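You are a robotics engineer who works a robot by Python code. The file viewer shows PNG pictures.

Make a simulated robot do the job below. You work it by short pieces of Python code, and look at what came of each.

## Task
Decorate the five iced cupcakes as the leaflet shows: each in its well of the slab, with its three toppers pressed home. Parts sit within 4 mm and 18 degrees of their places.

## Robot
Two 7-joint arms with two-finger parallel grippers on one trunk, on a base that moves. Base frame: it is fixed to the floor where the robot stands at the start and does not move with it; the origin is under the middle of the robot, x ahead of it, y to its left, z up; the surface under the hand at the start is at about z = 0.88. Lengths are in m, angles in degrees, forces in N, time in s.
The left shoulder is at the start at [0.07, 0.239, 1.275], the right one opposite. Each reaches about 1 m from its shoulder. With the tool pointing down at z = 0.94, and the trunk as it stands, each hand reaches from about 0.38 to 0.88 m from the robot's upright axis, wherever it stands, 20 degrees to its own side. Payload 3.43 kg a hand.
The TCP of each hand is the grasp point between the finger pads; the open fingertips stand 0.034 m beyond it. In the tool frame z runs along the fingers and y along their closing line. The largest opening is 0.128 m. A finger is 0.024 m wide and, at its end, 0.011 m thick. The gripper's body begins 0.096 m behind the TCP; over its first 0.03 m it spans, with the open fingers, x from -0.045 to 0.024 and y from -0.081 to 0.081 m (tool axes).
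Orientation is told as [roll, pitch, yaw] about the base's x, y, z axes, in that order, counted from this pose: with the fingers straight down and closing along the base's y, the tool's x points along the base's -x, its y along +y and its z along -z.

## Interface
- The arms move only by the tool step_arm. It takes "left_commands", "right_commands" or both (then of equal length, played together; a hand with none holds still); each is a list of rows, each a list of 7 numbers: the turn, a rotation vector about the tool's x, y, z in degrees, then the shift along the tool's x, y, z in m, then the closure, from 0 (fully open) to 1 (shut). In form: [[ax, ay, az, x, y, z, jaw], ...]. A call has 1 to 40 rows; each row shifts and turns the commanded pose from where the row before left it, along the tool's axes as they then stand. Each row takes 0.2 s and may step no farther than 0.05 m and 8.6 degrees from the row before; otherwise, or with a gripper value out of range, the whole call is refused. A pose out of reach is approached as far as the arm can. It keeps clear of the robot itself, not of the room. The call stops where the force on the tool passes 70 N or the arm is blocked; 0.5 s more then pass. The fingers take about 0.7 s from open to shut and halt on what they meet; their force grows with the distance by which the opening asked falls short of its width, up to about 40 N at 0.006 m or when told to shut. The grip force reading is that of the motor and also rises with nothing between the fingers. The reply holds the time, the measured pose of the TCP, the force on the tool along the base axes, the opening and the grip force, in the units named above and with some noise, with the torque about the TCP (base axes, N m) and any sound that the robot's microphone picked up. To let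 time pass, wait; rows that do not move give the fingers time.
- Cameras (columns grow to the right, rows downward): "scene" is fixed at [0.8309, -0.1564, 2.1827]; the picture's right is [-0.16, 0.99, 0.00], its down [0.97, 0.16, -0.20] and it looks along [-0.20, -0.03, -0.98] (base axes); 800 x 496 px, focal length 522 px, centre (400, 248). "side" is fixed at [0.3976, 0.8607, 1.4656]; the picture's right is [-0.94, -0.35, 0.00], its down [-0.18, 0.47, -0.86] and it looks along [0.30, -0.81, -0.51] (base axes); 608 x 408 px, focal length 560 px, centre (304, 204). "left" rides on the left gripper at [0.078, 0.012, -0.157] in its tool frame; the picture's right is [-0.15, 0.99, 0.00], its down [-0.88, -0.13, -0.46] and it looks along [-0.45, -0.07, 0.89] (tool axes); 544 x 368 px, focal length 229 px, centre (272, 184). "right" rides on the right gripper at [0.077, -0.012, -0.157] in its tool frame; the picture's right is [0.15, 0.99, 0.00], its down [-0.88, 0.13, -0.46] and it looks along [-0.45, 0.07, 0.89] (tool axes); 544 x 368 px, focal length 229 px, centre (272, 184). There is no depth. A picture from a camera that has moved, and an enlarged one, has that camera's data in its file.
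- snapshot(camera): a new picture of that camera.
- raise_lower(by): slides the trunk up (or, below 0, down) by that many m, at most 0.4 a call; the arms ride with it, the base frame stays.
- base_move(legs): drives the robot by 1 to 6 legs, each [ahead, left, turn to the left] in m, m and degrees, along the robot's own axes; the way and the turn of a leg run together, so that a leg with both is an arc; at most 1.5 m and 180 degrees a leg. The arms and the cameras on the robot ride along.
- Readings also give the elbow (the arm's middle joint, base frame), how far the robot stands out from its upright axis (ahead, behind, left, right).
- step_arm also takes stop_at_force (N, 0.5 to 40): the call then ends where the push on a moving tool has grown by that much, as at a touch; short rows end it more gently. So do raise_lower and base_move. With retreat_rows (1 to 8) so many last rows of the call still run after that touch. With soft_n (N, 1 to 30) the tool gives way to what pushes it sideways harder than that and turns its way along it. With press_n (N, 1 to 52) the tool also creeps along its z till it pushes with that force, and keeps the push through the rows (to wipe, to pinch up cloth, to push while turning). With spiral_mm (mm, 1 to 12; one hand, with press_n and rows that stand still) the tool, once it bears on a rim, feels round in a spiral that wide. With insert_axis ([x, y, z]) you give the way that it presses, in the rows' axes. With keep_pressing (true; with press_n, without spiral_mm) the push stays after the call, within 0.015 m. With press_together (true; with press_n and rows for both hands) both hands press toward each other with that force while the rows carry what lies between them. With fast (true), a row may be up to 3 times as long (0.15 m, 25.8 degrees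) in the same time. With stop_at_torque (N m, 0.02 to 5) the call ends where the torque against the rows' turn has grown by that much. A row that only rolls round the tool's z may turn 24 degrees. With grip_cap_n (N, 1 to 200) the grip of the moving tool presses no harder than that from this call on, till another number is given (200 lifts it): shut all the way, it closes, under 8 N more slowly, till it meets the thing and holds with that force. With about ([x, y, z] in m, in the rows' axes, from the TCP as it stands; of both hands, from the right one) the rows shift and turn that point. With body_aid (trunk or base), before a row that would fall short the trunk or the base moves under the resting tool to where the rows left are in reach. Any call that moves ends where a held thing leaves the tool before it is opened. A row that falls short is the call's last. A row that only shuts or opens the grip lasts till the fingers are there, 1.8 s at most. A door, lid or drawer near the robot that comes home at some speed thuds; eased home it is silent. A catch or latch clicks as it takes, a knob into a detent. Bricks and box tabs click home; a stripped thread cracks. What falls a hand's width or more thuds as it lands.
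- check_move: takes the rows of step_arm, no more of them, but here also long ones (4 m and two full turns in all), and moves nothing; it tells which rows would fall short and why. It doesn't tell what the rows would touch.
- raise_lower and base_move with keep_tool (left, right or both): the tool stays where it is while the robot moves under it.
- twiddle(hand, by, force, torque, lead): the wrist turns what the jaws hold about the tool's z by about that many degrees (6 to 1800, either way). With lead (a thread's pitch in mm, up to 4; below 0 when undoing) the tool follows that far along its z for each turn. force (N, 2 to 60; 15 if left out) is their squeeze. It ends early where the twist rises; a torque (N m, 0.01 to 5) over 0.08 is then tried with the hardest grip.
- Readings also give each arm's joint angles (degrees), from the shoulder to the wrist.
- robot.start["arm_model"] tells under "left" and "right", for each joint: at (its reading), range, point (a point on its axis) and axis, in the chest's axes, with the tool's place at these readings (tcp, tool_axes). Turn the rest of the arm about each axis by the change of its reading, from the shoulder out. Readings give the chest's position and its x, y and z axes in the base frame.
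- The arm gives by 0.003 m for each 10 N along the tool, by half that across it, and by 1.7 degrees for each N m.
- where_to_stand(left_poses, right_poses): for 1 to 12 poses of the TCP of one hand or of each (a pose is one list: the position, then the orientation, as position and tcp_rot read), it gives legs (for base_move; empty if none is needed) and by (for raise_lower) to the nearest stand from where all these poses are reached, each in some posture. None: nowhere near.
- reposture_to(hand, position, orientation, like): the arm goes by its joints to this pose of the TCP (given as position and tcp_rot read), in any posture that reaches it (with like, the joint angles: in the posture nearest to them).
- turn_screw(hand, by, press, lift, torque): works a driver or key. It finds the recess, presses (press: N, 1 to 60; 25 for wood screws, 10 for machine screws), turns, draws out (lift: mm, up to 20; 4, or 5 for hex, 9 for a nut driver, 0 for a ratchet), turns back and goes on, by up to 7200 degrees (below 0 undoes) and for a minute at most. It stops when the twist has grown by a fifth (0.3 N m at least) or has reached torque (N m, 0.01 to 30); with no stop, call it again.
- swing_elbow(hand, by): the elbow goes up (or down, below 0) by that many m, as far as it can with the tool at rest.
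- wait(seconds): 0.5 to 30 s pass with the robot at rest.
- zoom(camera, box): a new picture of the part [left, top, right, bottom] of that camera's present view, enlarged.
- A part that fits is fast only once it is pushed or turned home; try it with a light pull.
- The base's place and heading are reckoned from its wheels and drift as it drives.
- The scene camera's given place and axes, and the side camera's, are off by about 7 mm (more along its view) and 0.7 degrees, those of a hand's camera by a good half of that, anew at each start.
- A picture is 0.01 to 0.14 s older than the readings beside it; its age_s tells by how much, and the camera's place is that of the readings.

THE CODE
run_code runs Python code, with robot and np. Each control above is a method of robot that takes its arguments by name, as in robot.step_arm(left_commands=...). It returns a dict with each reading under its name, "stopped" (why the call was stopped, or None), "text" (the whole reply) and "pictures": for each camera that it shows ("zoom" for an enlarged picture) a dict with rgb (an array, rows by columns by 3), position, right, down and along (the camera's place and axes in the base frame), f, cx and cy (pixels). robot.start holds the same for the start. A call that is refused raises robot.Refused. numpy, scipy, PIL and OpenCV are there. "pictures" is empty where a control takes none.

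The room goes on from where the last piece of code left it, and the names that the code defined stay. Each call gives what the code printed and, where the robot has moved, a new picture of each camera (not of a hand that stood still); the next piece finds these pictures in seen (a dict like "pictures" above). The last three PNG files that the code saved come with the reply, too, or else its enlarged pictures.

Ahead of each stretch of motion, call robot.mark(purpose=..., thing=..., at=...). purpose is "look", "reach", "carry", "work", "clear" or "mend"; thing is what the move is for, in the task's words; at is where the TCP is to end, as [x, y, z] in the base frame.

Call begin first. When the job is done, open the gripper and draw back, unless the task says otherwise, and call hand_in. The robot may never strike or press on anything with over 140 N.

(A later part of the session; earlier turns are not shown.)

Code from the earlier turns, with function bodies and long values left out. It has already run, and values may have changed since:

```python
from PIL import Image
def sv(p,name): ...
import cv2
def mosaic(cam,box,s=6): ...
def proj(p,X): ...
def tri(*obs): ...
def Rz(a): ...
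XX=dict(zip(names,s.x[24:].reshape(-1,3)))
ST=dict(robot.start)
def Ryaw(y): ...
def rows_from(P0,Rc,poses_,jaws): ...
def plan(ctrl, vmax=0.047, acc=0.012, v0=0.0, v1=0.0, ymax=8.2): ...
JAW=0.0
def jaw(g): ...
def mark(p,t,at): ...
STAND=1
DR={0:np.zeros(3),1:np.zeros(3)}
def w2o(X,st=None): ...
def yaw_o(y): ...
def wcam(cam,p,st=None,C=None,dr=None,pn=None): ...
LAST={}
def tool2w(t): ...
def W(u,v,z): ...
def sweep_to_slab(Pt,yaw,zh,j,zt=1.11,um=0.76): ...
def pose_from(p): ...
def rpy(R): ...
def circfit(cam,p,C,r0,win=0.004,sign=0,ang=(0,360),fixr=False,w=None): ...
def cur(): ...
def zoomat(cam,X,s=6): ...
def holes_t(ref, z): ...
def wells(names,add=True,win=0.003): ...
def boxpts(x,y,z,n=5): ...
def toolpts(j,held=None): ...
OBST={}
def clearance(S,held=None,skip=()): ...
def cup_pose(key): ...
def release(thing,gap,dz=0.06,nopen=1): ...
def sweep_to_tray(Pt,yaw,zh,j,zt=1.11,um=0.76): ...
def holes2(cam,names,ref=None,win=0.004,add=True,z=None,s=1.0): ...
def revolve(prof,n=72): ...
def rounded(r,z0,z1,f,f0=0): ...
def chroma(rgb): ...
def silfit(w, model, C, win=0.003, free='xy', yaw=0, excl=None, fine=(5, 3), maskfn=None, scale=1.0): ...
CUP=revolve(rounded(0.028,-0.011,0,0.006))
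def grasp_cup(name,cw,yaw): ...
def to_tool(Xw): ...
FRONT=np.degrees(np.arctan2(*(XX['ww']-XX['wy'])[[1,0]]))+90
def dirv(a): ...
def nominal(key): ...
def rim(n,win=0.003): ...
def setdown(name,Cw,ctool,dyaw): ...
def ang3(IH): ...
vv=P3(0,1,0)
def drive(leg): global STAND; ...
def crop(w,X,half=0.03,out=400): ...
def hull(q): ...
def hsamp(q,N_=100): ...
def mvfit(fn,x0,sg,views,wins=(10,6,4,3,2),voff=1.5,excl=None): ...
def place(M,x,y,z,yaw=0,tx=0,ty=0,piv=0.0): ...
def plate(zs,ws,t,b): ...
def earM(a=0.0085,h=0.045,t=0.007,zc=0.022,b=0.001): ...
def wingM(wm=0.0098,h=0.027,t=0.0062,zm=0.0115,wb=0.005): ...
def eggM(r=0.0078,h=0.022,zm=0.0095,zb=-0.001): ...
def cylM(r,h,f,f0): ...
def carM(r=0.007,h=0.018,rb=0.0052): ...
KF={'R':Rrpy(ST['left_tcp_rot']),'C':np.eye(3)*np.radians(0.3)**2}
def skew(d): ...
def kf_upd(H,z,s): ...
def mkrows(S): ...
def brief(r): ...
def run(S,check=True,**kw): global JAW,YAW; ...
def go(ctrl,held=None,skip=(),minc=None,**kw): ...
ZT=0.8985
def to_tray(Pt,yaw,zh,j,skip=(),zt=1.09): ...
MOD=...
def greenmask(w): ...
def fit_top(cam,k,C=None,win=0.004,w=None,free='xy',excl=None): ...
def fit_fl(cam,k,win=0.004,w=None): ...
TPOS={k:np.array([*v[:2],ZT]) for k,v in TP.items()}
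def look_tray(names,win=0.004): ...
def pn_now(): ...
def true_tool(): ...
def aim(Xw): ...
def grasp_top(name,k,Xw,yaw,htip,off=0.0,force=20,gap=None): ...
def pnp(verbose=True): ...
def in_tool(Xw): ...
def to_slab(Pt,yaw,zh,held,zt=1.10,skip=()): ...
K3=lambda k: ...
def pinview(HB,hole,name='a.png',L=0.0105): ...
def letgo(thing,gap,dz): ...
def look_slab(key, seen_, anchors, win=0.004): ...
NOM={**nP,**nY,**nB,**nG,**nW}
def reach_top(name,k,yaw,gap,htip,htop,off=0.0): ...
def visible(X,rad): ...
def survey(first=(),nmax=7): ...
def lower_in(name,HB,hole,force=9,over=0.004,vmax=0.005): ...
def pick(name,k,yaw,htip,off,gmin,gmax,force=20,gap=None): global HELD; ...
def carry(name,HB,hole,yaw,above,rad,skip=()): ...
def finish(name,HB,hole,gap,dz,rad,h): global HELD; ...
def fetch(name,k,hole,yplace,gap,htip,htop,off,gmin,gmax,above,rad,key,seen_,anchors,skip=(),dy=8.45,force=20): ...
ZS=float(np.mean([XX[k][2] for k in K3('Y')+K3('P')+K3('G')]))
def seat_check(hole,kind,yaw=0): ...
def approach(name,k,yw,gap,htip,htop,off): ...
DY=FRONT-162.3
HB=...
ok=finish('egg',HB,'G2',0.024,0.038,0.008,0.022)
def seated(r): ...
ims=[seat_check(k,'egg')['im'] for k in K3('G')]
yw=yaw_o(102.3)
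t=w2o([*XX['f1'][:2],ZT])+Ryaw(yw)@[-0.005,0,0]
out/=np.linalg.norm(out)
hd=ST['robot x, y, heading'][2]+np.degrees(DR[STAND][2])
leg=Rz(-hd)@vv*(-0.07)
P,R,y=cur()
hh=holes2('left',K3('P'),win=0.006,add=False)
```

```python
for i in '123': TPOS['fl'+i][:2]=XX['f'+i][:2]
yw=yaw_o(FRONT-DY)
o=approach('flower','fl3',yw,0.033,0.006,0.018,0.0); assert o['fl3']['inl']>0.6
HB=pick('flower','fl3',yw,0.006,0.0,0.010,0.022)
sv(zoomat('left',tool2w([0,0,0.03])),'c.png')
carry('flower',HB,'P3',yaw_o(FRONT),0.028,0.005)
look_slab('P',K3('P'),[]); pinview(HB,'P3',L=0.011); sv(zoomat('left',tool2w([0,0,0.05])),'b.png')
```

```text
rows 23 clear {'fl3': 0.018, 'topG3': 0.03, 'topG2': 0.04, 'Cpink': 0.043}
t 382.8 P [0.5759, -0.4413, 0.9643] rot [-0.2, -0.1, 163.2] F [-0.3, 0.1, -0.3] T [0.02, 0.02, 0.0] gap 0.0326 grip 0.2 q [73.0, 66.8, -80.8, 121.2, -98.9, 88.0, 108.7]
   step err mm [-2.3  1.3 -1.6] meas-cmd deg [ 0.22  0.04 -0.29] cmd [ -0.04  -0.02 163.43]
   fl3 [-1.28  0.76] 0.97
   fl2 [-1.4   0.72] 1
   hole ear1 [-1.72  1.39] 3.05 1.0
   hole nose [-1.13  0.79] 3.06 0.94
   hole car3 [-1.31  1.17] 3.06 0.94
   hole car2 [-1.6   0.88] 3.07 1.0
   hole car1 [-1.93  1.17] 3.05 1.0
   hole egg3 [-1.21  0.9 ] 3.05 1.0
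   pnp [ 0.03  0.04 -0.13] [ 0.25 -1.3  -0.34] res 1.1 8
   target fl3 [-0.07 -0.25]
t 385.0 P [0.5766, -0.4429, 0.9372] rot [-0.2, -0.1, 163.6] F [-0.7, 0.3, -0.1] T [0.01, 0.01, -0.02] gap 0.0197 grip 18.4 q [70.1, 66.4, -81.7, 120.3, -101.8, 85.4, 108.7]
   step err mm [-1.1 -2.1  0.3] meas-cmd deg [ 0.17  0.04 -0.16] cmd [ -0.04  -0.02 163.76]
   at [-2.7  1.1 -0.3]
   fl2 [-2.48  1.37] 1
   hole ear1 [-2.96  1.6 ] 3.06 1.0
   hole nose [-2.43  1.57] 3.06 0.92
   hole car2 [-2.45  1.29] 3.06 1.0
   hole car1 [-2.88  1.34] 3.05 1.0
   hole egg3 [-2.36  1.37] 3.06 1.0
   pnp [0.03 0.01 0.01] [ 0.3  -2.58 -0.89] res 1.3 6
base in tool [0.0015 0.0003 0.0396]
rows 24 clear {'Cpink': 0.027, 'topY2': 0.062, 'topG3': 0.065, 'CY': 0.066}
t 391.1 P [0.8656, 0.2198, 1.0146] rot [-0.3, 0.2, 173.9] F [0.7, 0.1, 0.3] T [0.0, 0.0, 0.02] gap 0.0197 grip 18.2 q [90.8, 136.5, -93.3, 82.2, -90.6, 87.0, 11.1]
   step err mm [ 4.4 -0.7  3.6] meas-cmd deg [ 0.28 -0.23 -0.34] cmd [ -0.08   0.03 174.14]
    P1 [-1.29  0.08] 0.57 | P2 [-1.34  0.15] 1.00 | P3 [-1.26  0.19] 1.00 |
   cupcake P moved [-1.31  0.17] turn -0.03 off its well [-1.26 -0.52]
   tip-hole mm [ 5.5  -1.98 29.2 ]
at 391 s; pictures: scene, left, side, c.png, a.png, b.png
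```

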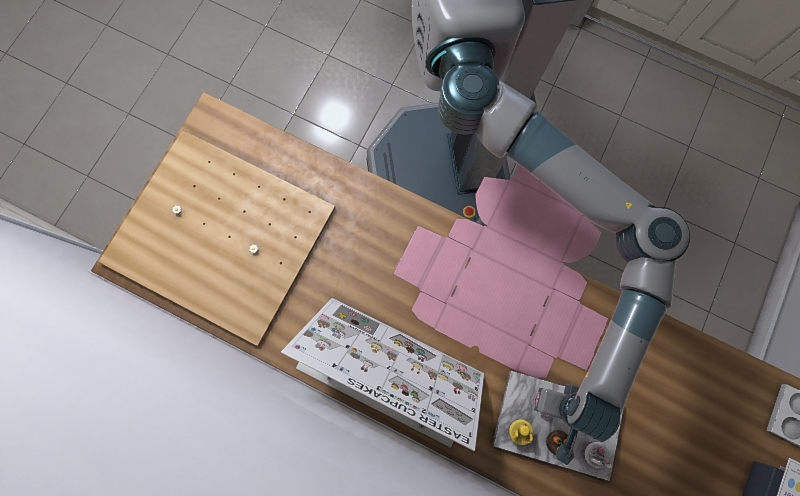

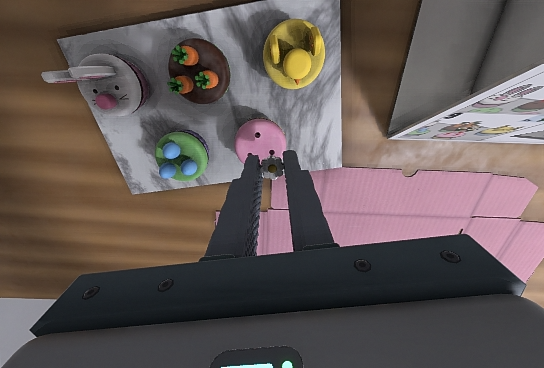

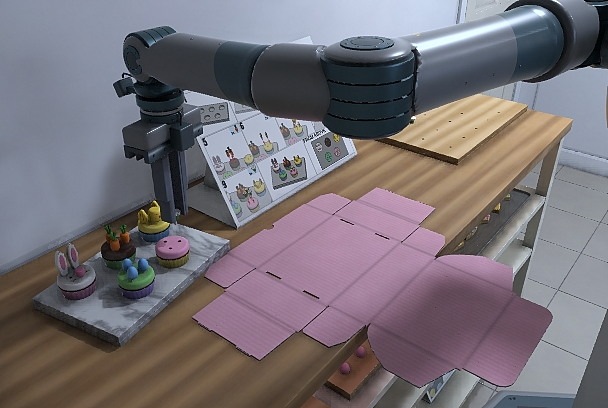

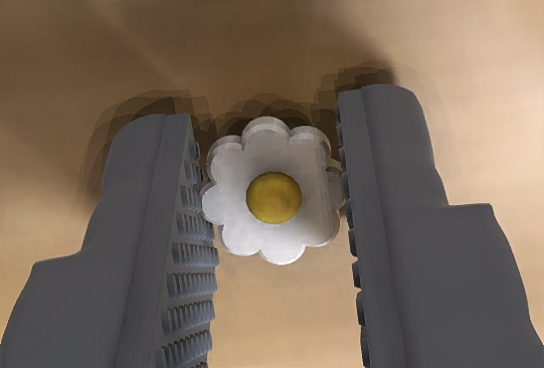

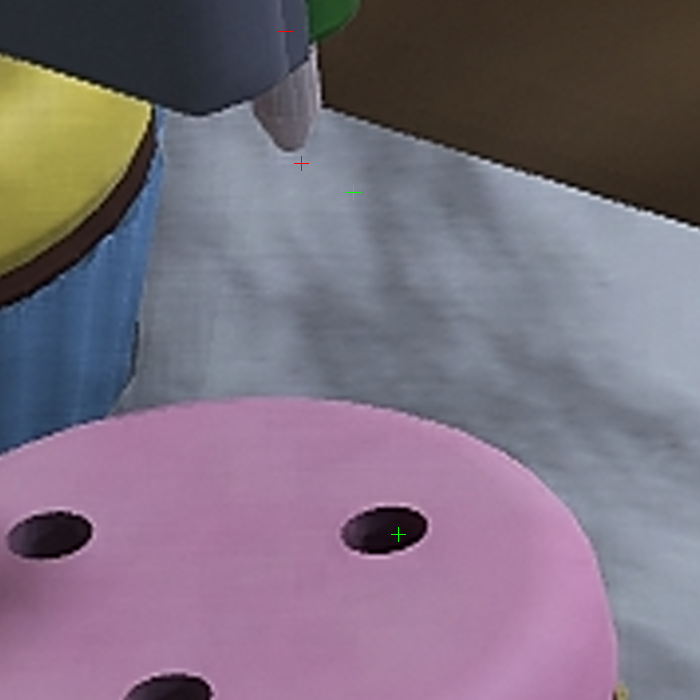

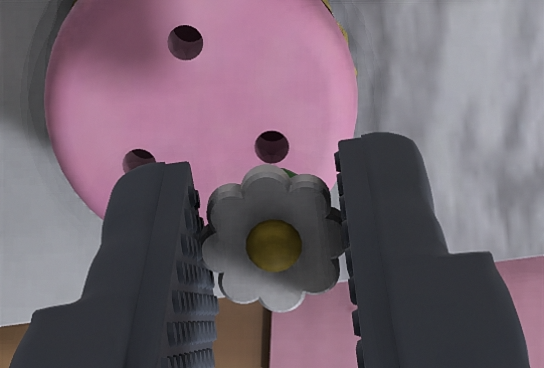

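```python
ok=finish('flower',HB,'P3',0.029,0.032,0.0105,0.017)
assert ok
Image.open('a.png').save('d.png')
yw=yaw_o(FRONT-DY)
o=approach('flower','fl2',yw,0.033,0.006,0.018,0.005); assert o['fl2']['inl']>0.6
HB=pick('flower','fl2',yw,0.006,0.005,0.017,0.022)
carry('flower',HB,'P2',yaw_o(FRONT),0.032,0.005,skip=('topP3',))
look_slab('P',['P2'],[]); pinview(HB,'P2',L=0.011); sv(zoomat('left',tool2w([0,0,0.05])),'b.png'); Image.open('d.png').save('c.png')
```

```text
t 393.5 P [0.8585, 0.2224, 0.9719] rot [-0.4, 0.3, 174.0] F [0.1, 1.3, 6.5] T [0.05, 0.01, -0.01] gap 0.0197 grip 18.9 q [95.6, 137.4, -98.4, 82.5, -94.0, 84.7, 11.0]
    ['heard: snap']
   step err mm [-1.6  0.6  1.5] meas-cmd deg [ 0.29 -0.31 -0.14] cmd [ -0.08   0.03 174.14]
   to home mm [-1.6  0.6 -2.5]
t 396.4 P [0.8591, 0.2224, 1.002] rot [-0.4, 0.2, 174.0] F [0.5, -0.2, 0.0] T [0.02, 0.0, 0.0] gap 0.0288 grip 0.2 q [92.6, 137.4, -94.8, 83.0, -92.0, 86.7, 11.1]
   step err mm [ 0.6  0.  -1.9] meas-cmd deg [ 0.3  -0.21 -0.14] cmd [ -0.08   0.03 174.14]
rows 24 clear {'fl2': 0.018, 'topP3': 0.023, 'Cpink': 0.038, 'topG3': 0.054}
t 402.4 P [0.636, -0.5384, 0.9664] rot [-0.1, -0.1, 163.6] F [0.2, 0.1, 0.0] T [-0.02, -0.01, -0.01] gap 0.0329 grip 0.0 q [72.8, 58.0, -76.4, 99.2, -99.2, 90.3, 95.1]
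   step err mm [-0.1 -0.3 -0.7] meas-cmd deg [0.12 0.07 0.11] cmd [ -0.02  -0.02 163.5 ]
   fl2 [-2.02  1.25] 0.93
   fl1 [-1.85  1.53] 1
   hole nose [-1.86  1.01] 3.06 0.87
   hole wing2 [-1.62  1.52] 3.03 1.0
   hole head [-1.72  1.51] 3.06 1.0
   hole egg3 [-1.53  1.16] 3.05 1.0
   pnp [ 0.    0.   -0.02] [ 0.27 -1.87 -1.44] res 0.7 6
   target fl2 [-0.21  0.07]
t 404.4 P [0.6332, -0.536, 0.9369] rot [-0.2, -0.2, 163.5] F [-0.4, -0.4, -0.1] T [-0.02, 0.02, -0.03] gap 0.0195 grip 18.2 q [70.1, 57.5, -77.2, 98.7, -101.0, 87.7, 95.1]
   step err mm [-0.4  1.1 -0.5] meas-cmd deg [0.22 0.12 0.04] cmd [ -0.02  -0.02 163.46]
   at [ 0.6 -0.3 -0.5]
   hole nose [-1.15  0.06] 3.07 0.93
   hole car2 [-1.27  0.3 ] 3.06 1.0
   hole wing2 [-1.34  0.28] 3.05 1.0
   hole head [-1.21  0.25] 3.07 1.0
   pnp [ 0.02 -0.01 -0.03] [-0.32 -0.94 -0.62] res 0.3 4
base in tool [-0.0046  0.0009  0.0392]
rows 26 clear {'Cpink': 0.031, 'topB3': 0.041, 'topY2': 0.045, 'topB1': 0.051}
t 410.7 P [0.8869, 0.2314, 1.0164] rot [-0.2, 0.1, 174.2] F [-0.3, -0.3, -0.9] T [0.01, 0.0, -0.04] gap 0.0195 grip 18.2 q [92.6, 133.7, -92.4, 75.2, -91.7, 88.9, 7.1]
   step err mm [ 0.  -0.9  1.1] meas-cmd deg [ 0.19 -0.12 -0.04] cmd [ -0.03   0.01 174.24]
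    P2 [-2.22 -2.05] 1.00 |
   cupcake P moved [-2.2  -2.04] turn 0 off its well [-3.46 -2.56]
   tip-hole mm [ 1.01  1.42 32.78]
at 411 s; pictures: scene, left, side, a.png, b.png, c.png
```

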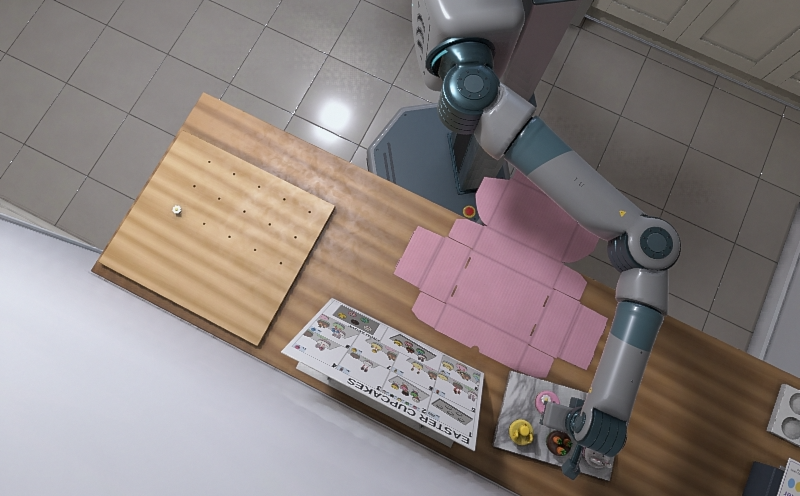

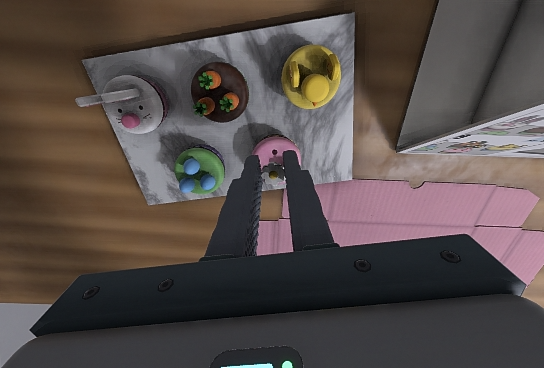

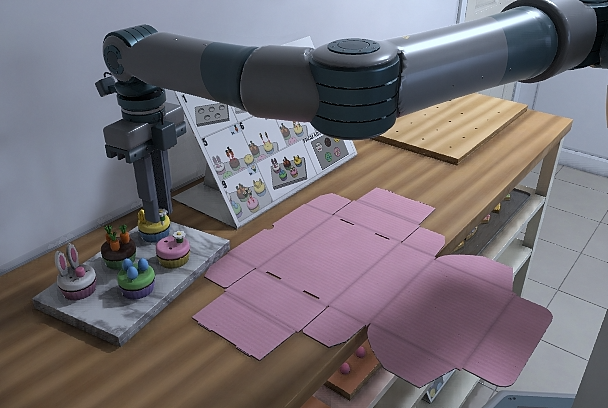

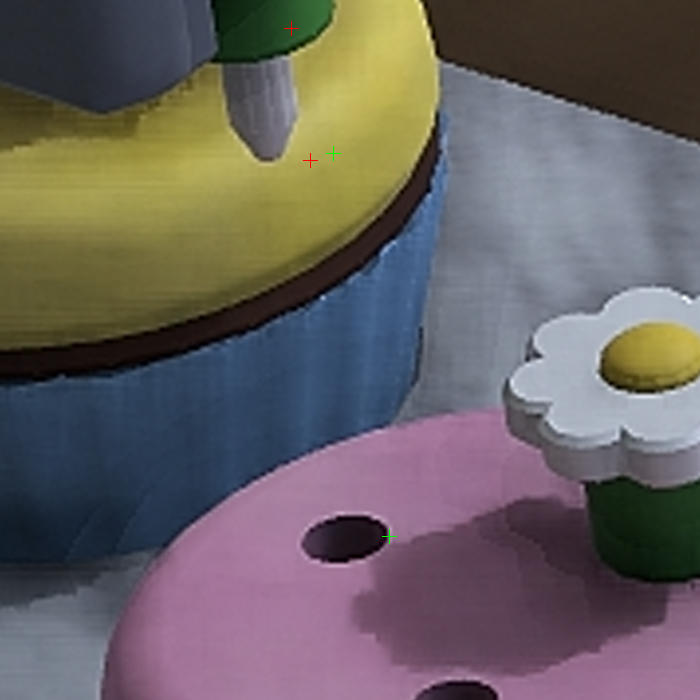

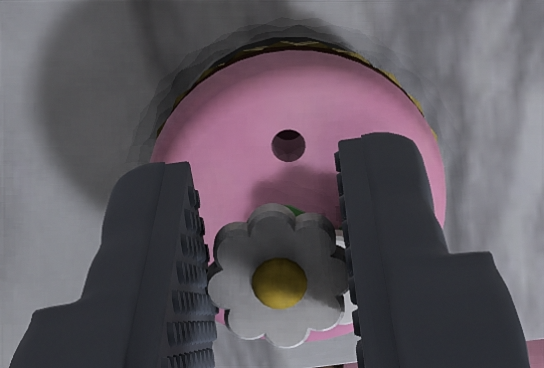

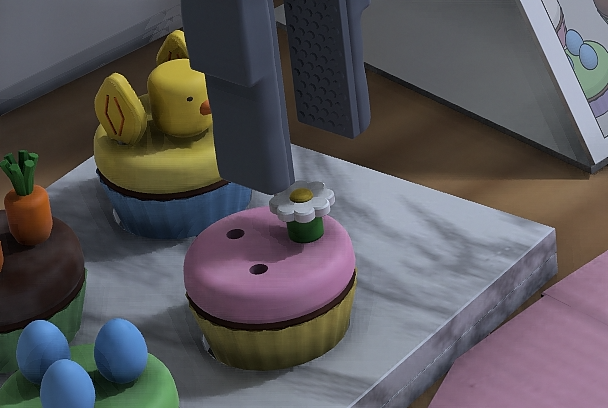

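```python
ok=finish('flower',HB,'P2',0.029,0.032,0.0105,0.017)
assert ok
Image.open('a.png').save('d.png')
for k in K3('P'): XX[k]=np.r_[NOM[k][:2],ZS]+[0,-0.0007,0]
OBST['topP2']=(XX['P2'].copy(),0.0105,ZS+0.017); OBST['topP3']=(XX['P3'].copy(),0.0105,ZS+0.017)
yw=yaw_o(FRONT-60-DY)
o=approach('flower','fl1',yw,0.033,0.006,0.018,-0.005); assert o['fl1']['inl']>0.6
print(holes2('scene',['P1'],add=False))
HB=pick('flower','fl1',yw,0.006,-0.005,0.017,0.022)
carry('flower',HB,'P1',yaw_o(FRONT-60),0.03,0.005,skip=('topP3','topP2'))
look_slab('P',['P1'],[],win=0.005); pinview(HB,'P1',L=0.011); sv(zoomat('left',tool2w([0,0,0.06])),'b.png'); Image.open('d.png').save('c.png')
```

```text
t 413.3 P [0.8872, 0.2303, 0.9718] rot [-0.3, 0.4, 174.2] F [1.5, 2.0, 8.0] T [0.07, -0.01, -0.02] gap 0.0195 grip 18.3 q [97.0, 133.7, -98.7, 74.6, -94.0, 85.1, 7.1]
    ['heard: snap']
   step err mm [1.2 0.3 3.2] meas-cmd deg [ 0.23 -0.41 -0.03] cmd [ -0.03   0.01 174.24]
   to home mm [ 1.2  0.3 -0.8]
t 415.8 P [0.8867, 0.2304, 0.9997] rot [-0.3, 0.1, 174.0] F [-0.2, 0.2, -0.3] T [0.01, -0.01, -0.04] gap 0.0289 grip 0.0 q [93.9, 133.7, -95.0, 75.5, -92.4, 87.1, 7.5]
   step err mm [-0.5  0.1 -4.1] meas-cmd deg [ 0.26 -0.11 -0.24] cmd [ -0.03   0.01 174.24]
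rows 29 clear {'fl1': 0.018, 'topP3': 0.02, 'topP2': 0.02, 'Cpink': 0.036}
t 423.0 P [0.5647, -0.7464, 0.9668] rot [-0.1, 0.0, 103.5] F [0.9, 0.2, -0.3] T [0.0, 0.02, 0.0] gap 0.0318 grip 0.1 q [80.1, 27.0, -80.5, 58.7, -100.2, 89.5, 25.7]
   step err mm [-0.3  0.9 -0.1] meas-cmd deg [ 0.02 -0.1   0.01] cmd [ -0.01   0.   103.48]
   fl1 [-1.93  0.08] 0.98
   hole wing1 [-2.18  0.01] 3.06 0.99
   hole egg1 [-2.27  0.06] 3.05 1.0
   pnp [ 0.   -0.02  0.01] [-1.86 -0.21  0.41] res 0.3 2
   new Hegg1 [ 0.05 -0.08  0.  ]
   target fl1 [0.03 0.04]
   scene P1 [-0.15  0.08] r 2.98 inl 0.96
{'P1': array([0.8717, 0.2278, 0.9338])}
t 425.2 P [0.5627, -0.7474, 0.9391] rot [-0.2, -0.2, 103.8] F [0.1, -0.3, -0.4] T [0.01, 0.02, 0.01] gap 0.0198 grip 19.0 q [78.3, 26.0, -81.0, 56.7, -101.0, 87.5, 25.3]
   step err mm [-0.6 -0.9  0.3] meas-cmd deg [ 0.24 -0.13  0.12] cmd [ -0.01   0.   103.68]
   at [ 1.8 -1.4 -0.7]
   hole wing1 [-0.67 -0.8 ] 3.05 1.0
   hole egg1 [-0.66 -0.82] 3.05 1.0
   pnp [-0.01 -0.01  0.01] [-0.7   0.61  0.25] res 0.1 2
base in tool [0.0043 0.0006 0.0399]
rows 31 clear {'Cpink': 0.029, 'topG3': 0.043, 'CG': 0.05, 'topG2': 0.052}
t 432.6 P [0.8618, 0.2508, 1.0155] rot [-0.2, -0.2, 114.3] F [-0.8, -0.8, -0.3] T [0.0, 0.0, -0.01] gap 0.0195 grip 18.7 q [93.0, 137.7, -92.4, 78.6, -92.4, 89.0, -53.4]
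   step err mm [ 1.  -0.2  0.1] meas-cmd deg [ 0.26 -0.1   0.06] cmd [ -0.01  -0.01 114.22]
    P1 [-1.9  -1.14] 1.00 |
   cupcake P moved [-1.88 -1.16] turn 0 off its well [-1.88 -1.86]
   tip-hole mm [ 0.78  1.2  31.18]
at 433 s; pictures: scene, left, side, a.png, b.png, c.png
```

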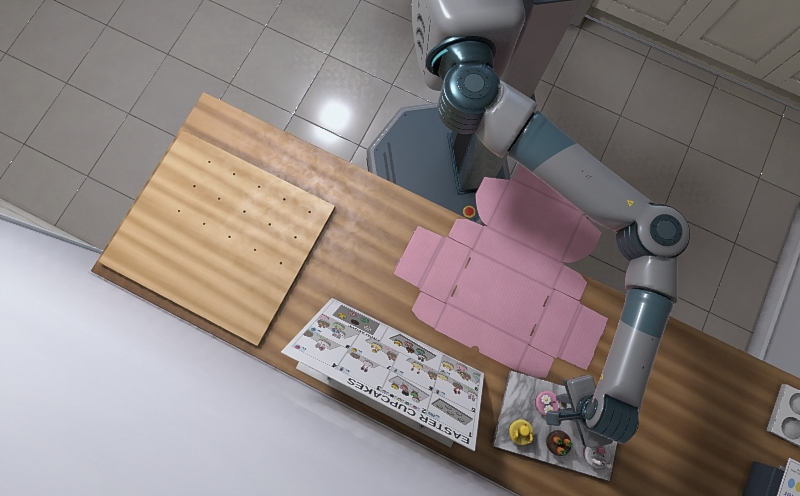

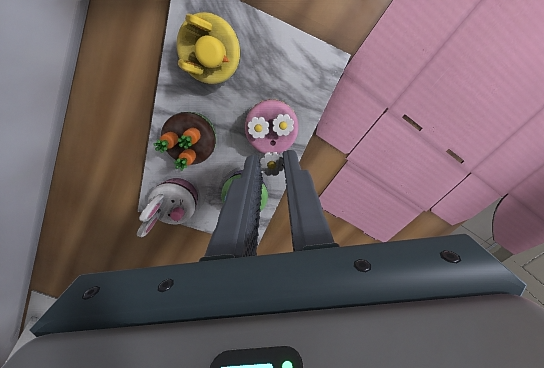

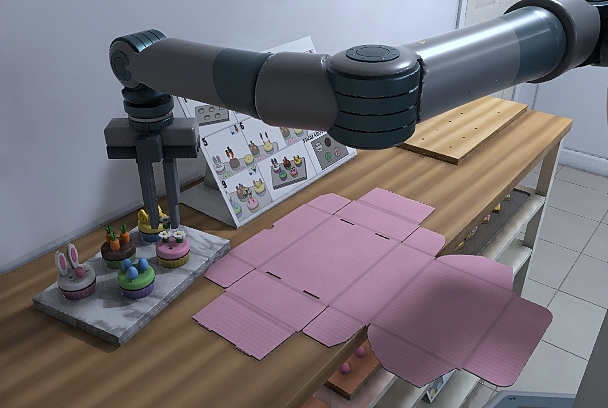

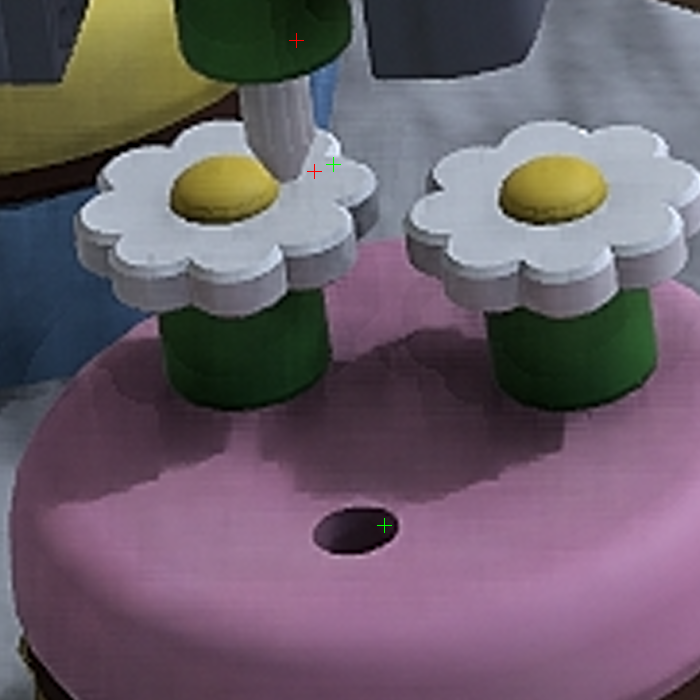

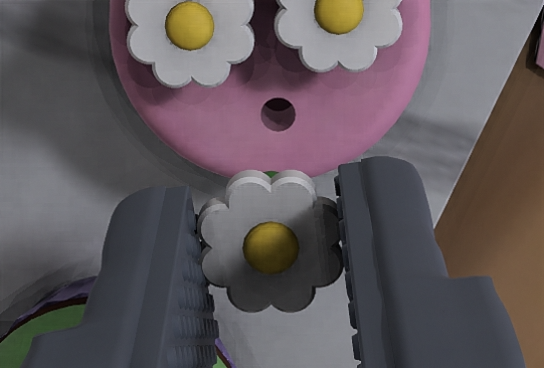

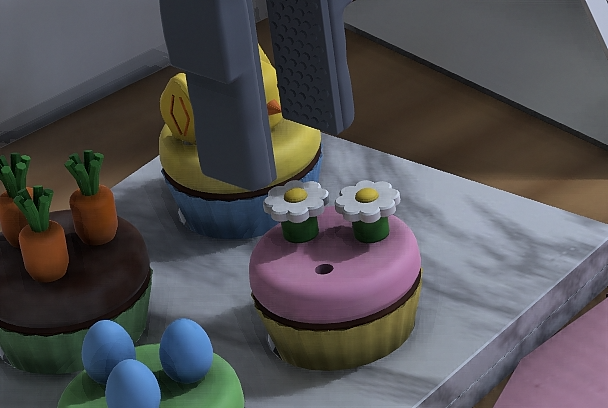

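```python
r=lower_in('flower',HB,'P1'); ok=seated(r) and 'snap' in r['text']; print(ok)
assert ok
P,R,y=cur(); j=jaw(0.029); end=W(0.70,0.18,1.16); mark('clear','flower',end)
S=np.vstack([[[*P,y,j]],plan([[*P,y,j],[*P[:2],P[2]+0.035,y,j],[*P[:2],P[2]+0.07,y,j],[*P[:2],1.09,y,j],[*W(0.73,0.33,1.15),y,0.3],[*end,y,0.0]],acc=0.009)])
print(clearance(S[4:],skip=('topP2','topP3'))); r=run(S); HELD=[]
FS=mosaic('scene',(490,365,630,485),6); FD_=mosaic('side',(25,185,240,350),6); sv(FD_,'a.png')
ws=wcam('scene',FS); cs=np.mean([XX[k] for k in('c_nr','c_nl','c_fl','c_fr')],0); s=4000
a,b=np.meshgrid(np.arange(-0.15,0.15,1/s),np.arange(-0.10,0.10,1/s)); X=np.r_[cs[:2],ZS+0.008]+a[...,None]*dirv(FRONT+90)+b[...,None]*dirv(FRONT)
q=proj(ws,X).astype(np.float32)-0.5; Image.fromarray(cv2.remap(FS['rgb'],q[...,0],q[...,1],cv2.INTER_CUBIC)).save('b.png')
```

```text
t 435.0 P [0.8608, 0.2506, 0.9741] rot [-0.3, -0.1, 114.3] F [0.0, 1.6, 7.0] T [-0.03, -0.02, -0.01] gap 0.0195 grip 18.8 q [96.0, 137.6, -98.3, 78.0, -93.7, 84.8, -53.4]
    ['heard: snap']
   step err mm [-0.3  1.   4.8] meas-cmd deg [ 0.2  -0.23  0.08] cmd [ -0.01  -0.01 114.22]
   to home mm [-0.3  1.   0.8]
True
{'topG3': 0.057, 'topB3': 0.058, 'topG2': 0.062, 'topB1': 0.066}
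t 440.4 P [0.7201, -0.0211, 1.1558] rot [0.0, 0.1, 114.5] F [1.3, 1.3, 0.2] T [-0.02, 0.02, -0.01] gap 0.1265 grip 0.1 q [77.7, 133.8, -66.5, 124.7, -74.6, 96.8, -0.6]
   step err mm [-0.1 -1.1 -5.4] meas-cmd deg [-0.09 -0.04  0.21] cmd [ -0.06  -0.02 114.3 ]
at 440 s; pictures: scene, left, side, a.png, b.png
```

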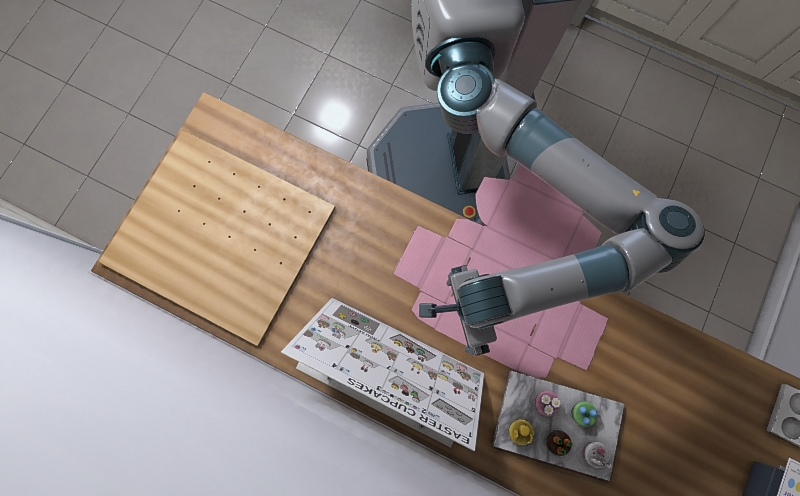

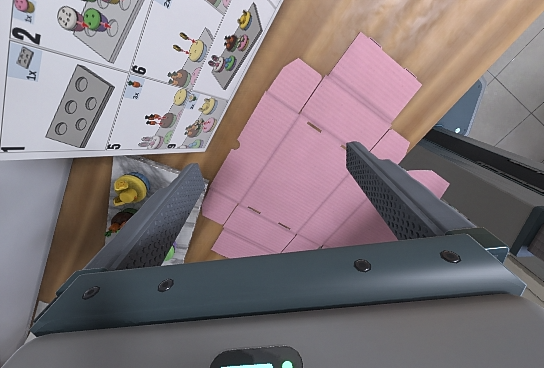

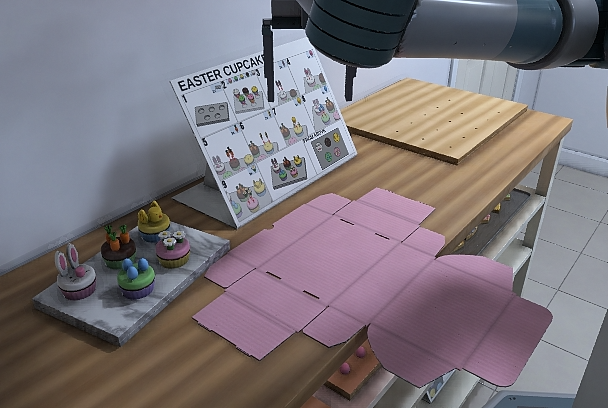

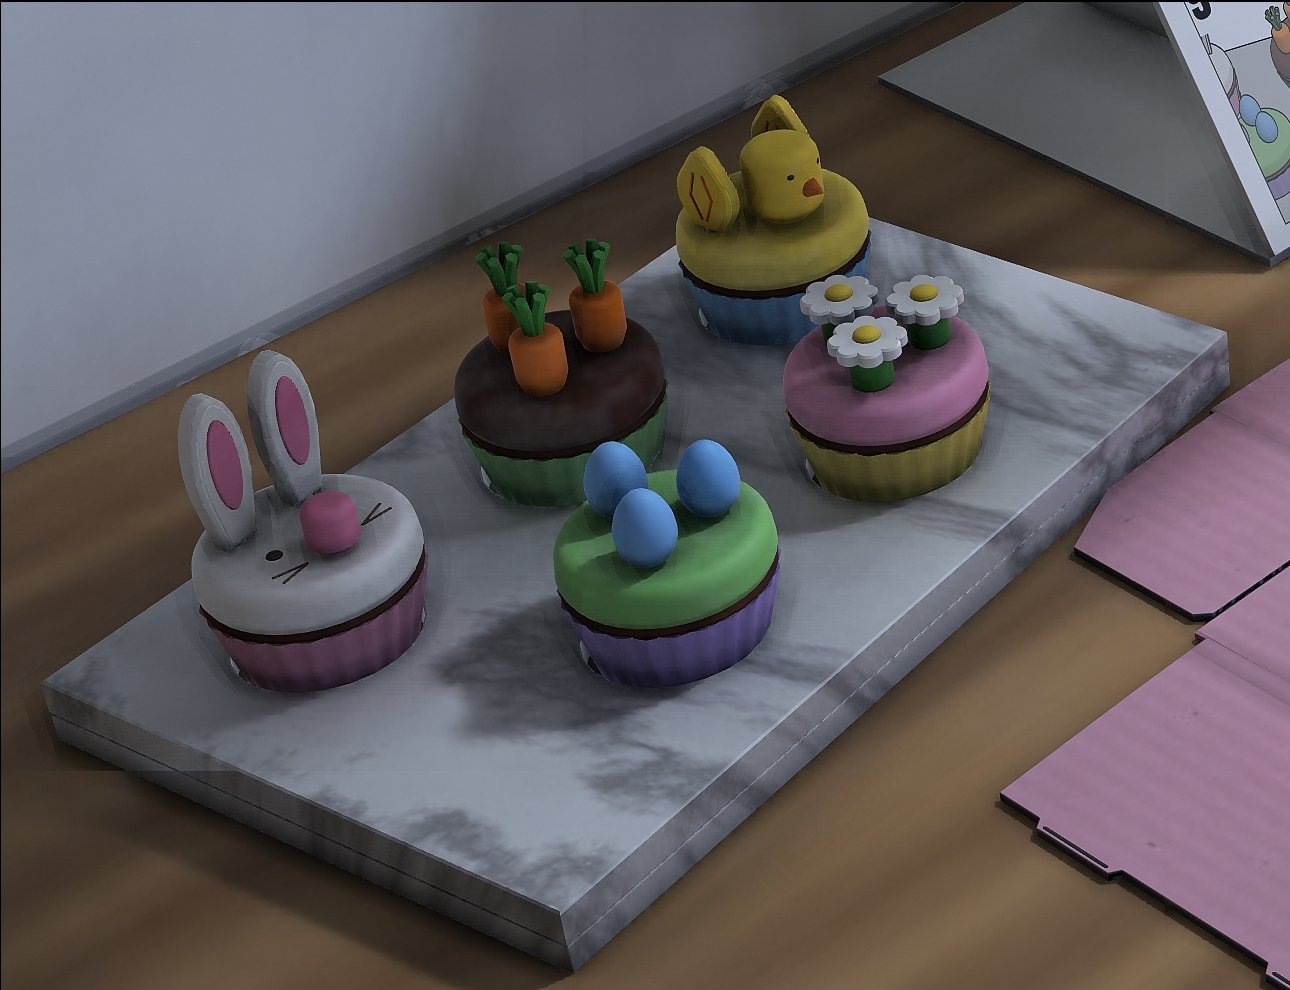

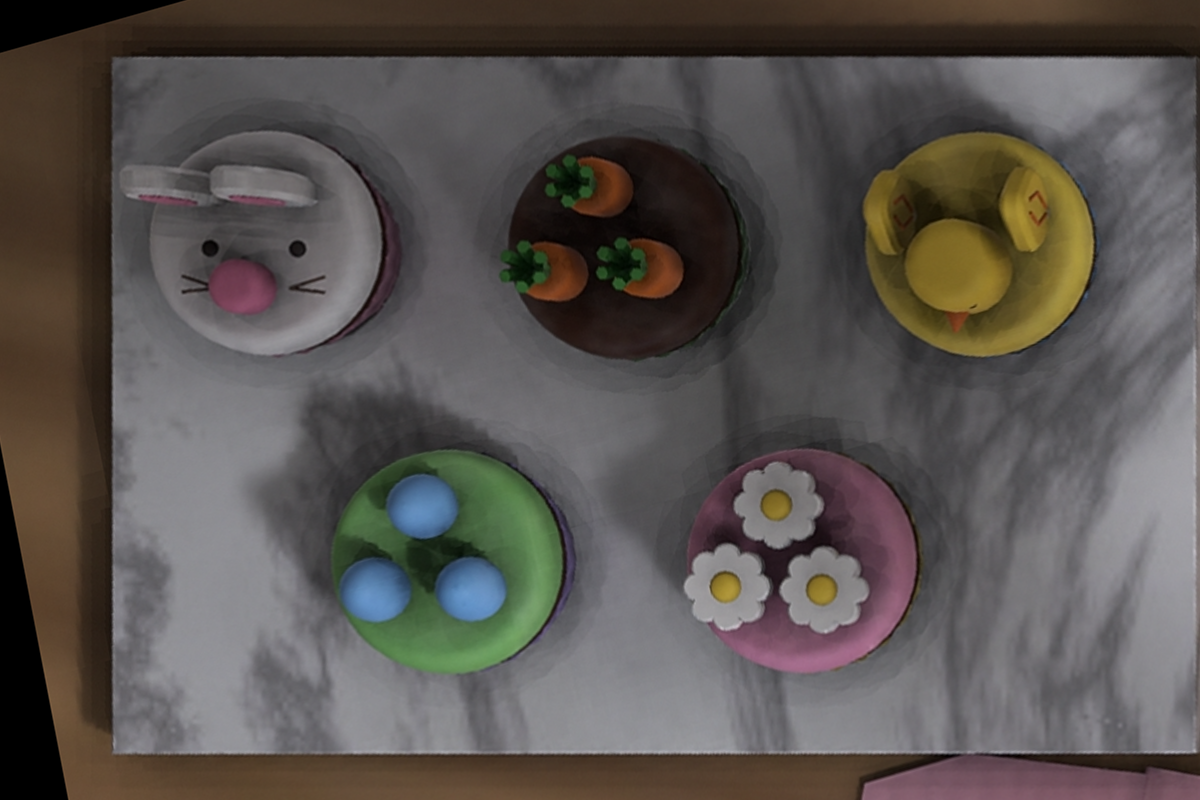

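```python
wd=wcam('side',FD_); wsc=wcam('scene',FS)
for k,n in (('W','ww'),('B','wb'),('Y','wy'),('G','wg'),('P','wp')):
    C=np.r_[XX[n][:2],ZS]; f=silfit(crop(wsc,C,0.045,260),CUP*[1.008,1.008,1],C,win=0.003); print('cupcake',k,((f['C']-C)*1e3).round(1),round(f['inl'],2))
ims=[]
for hole,kind,yaw in [('W1','ear',FRONT),('W3','ear',FRONT),('W2','nos',0),('B1','car',0),('B2','car',0),('B3','car',0),('Y1','win',FRONT-90),('Y3','win',FRONT-90),('Y2','hea',0),('G1','egg',0),('G2','egg',0),('G3','egg',0)]:
    M,zc=MOD[kind]; C=np.r_[XX[hole][:2],ZS]; vs=[crop(w,C+[0,0,zc],0.028,200) for w in (wsc,wd)]
    gms=[greenmask(v) for v in vs]; ex=(lambda i,Q,N: gms[i][np.clip(Q[:,1].astype(int),0,199),np.clip(Q[:,0].astype(int),0,199)]>0) if kind=='car' else None
    f=mvfit(lambda p:place(M,p[0],p[1],p[2],p[3]),[*C,yaw],[.002,.002,.002,5 if yaw else 0.01],vs,voff=0.5,wins=(5,4,3,2),excl=ex)
    print(hole,kind,'off mm',((f['x'][:3]-np.r_[NOM[hole][:2],ZS])*1e3).round(1),'turn',round(f['x'][3]-yaw,1),round(f['inl'],2)); ims.append(np.vstack(f['ims']))
Image.fromarray(np.vstack([np.hstack(ims[:6]),np.hstack(ims[6:])])).save('a.png')
hf=XX['f1'][2]-ZT
for hole,ps,pd in [('P1',(725,587),(866,334)),('P2',(775,505),(838.5,292)),('P3',(821.5,589),(923,292.5))]:
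    Xs=np.r_[cs[:2],ZS+0.008]+(ps[0]/s-0.15)*dirv(FRONT+90)+(ps[1]/s-0.10)*dirv(FRONT); X,e=tri((wsc,*proj(wsc,Xs)),(wd,*pd)); print(hole,'flower off mm',((X-np.r_[NOM[hole][:2],ZS+hf])*1e3).round(1))
now=robot.snapshot(camera='side')['pictures']['side']['rgb']; Image.fromarray(cv2.addWeighted(now,0.5,robot.start['pictures']['side']['rgb'],0.5,0)).resize((1216,816)).save('b.png')
```

```text
cupcake W [ 0.4 -0.4  0. ] 0.95
cupcake B [-1.1 -1.   0. ] 0.82
cupcake Y [-0.4 -1.   0. ] 0.82
cupcake G [-0.4 -1.2  0. ] 0.93
cupcake P [-0.2 -1.1  0. ] 0.88
W1 ear off mm [ 0.3 -0.4  0.9] turn 4.7 0.69
W3 ear off mm [ 0.1 -0.5  0.6] turn 4.8 0.74
W2 nos off mm [ 0.3 -0.4  0.4] turn -0.0 0.97
B1 car off mm [-1.2 -0.9 -0.5] turn -0.0 0.61
B2 car off mm [-0.8 -0.6 -0. ] turn -0.0 0.59
B3 car off mm [-1.3 -0.6 -0.2] turn -0.0 0.7
Y1 win off mm [-0.8 -0.5  0.5] turn -1.7 0.58
Y3 win off mm [-0.4 -0.5 -0.1] turn 2.8 0.55
Y2 hea off mm [-0.4 -1.5  0.5] turn -0.0 0.57
G1 egg off mm [-0.9 -1.  -0.4] turn 0.0 0.84
G2 egg off mm [-0.6 -0.9 -0.1] turn 0.0 0.69
G3 egg off mm [-0.7 -1.  -0.4] turn 0.0 0.84
P1 flower off mm [-0.2 -0.7  0.1]
P2 flower off mm [-0.6 -1.2  0.3]
P3 flower off mm [-0.7 -0.7 -0. ]
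at 440 s; pictures: a.png, b.png
```

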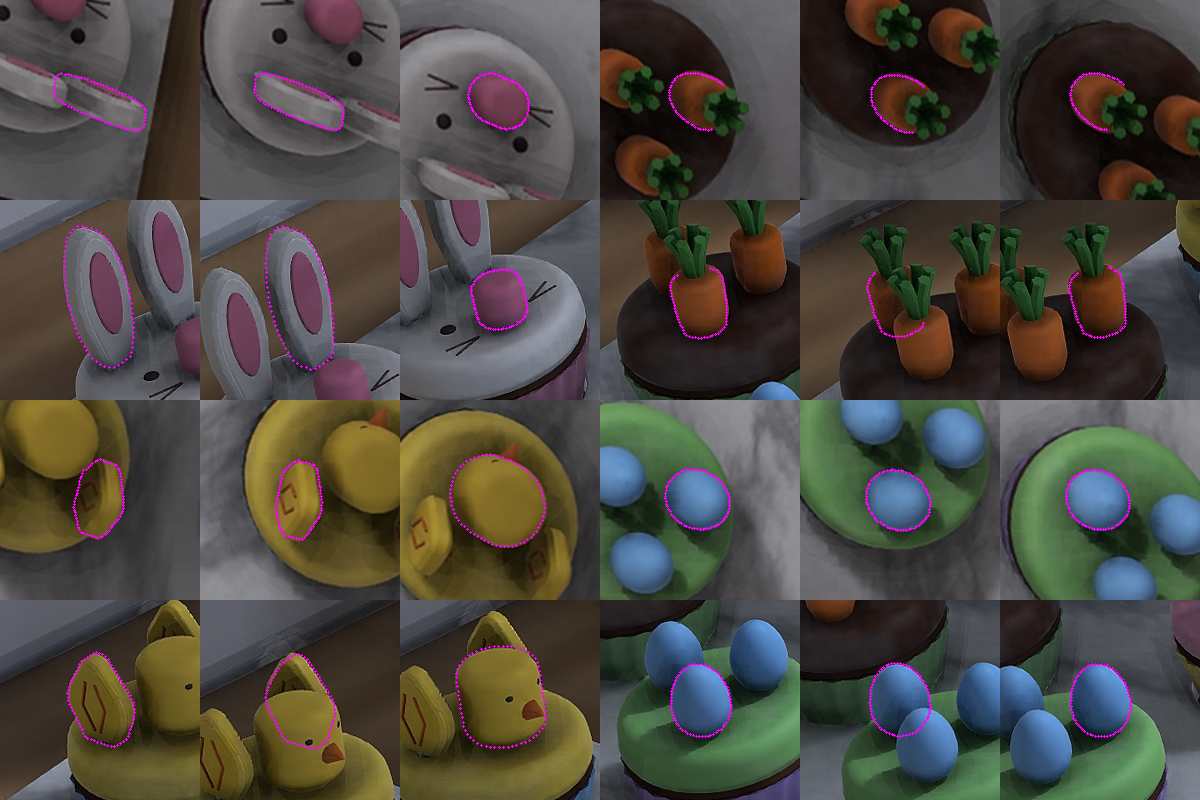

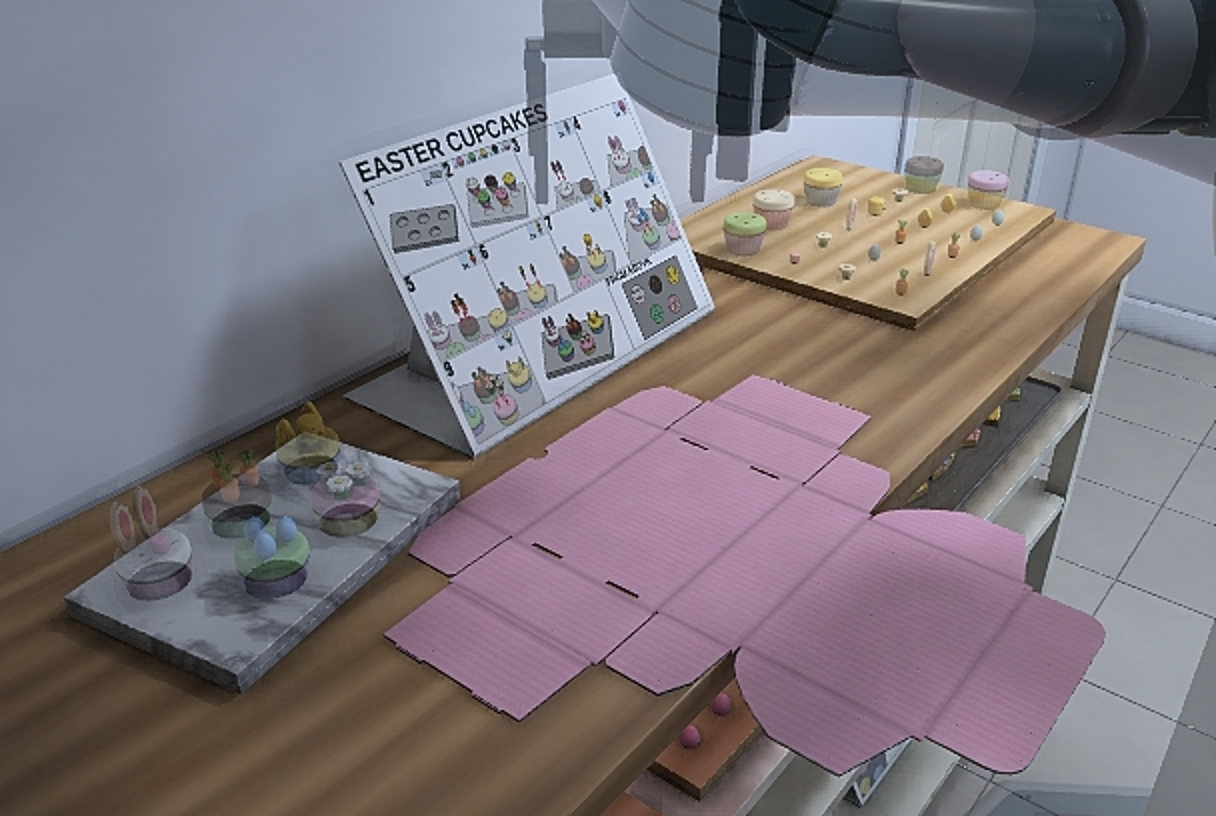

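Request:
hand_in()

```text
Handed in.
```

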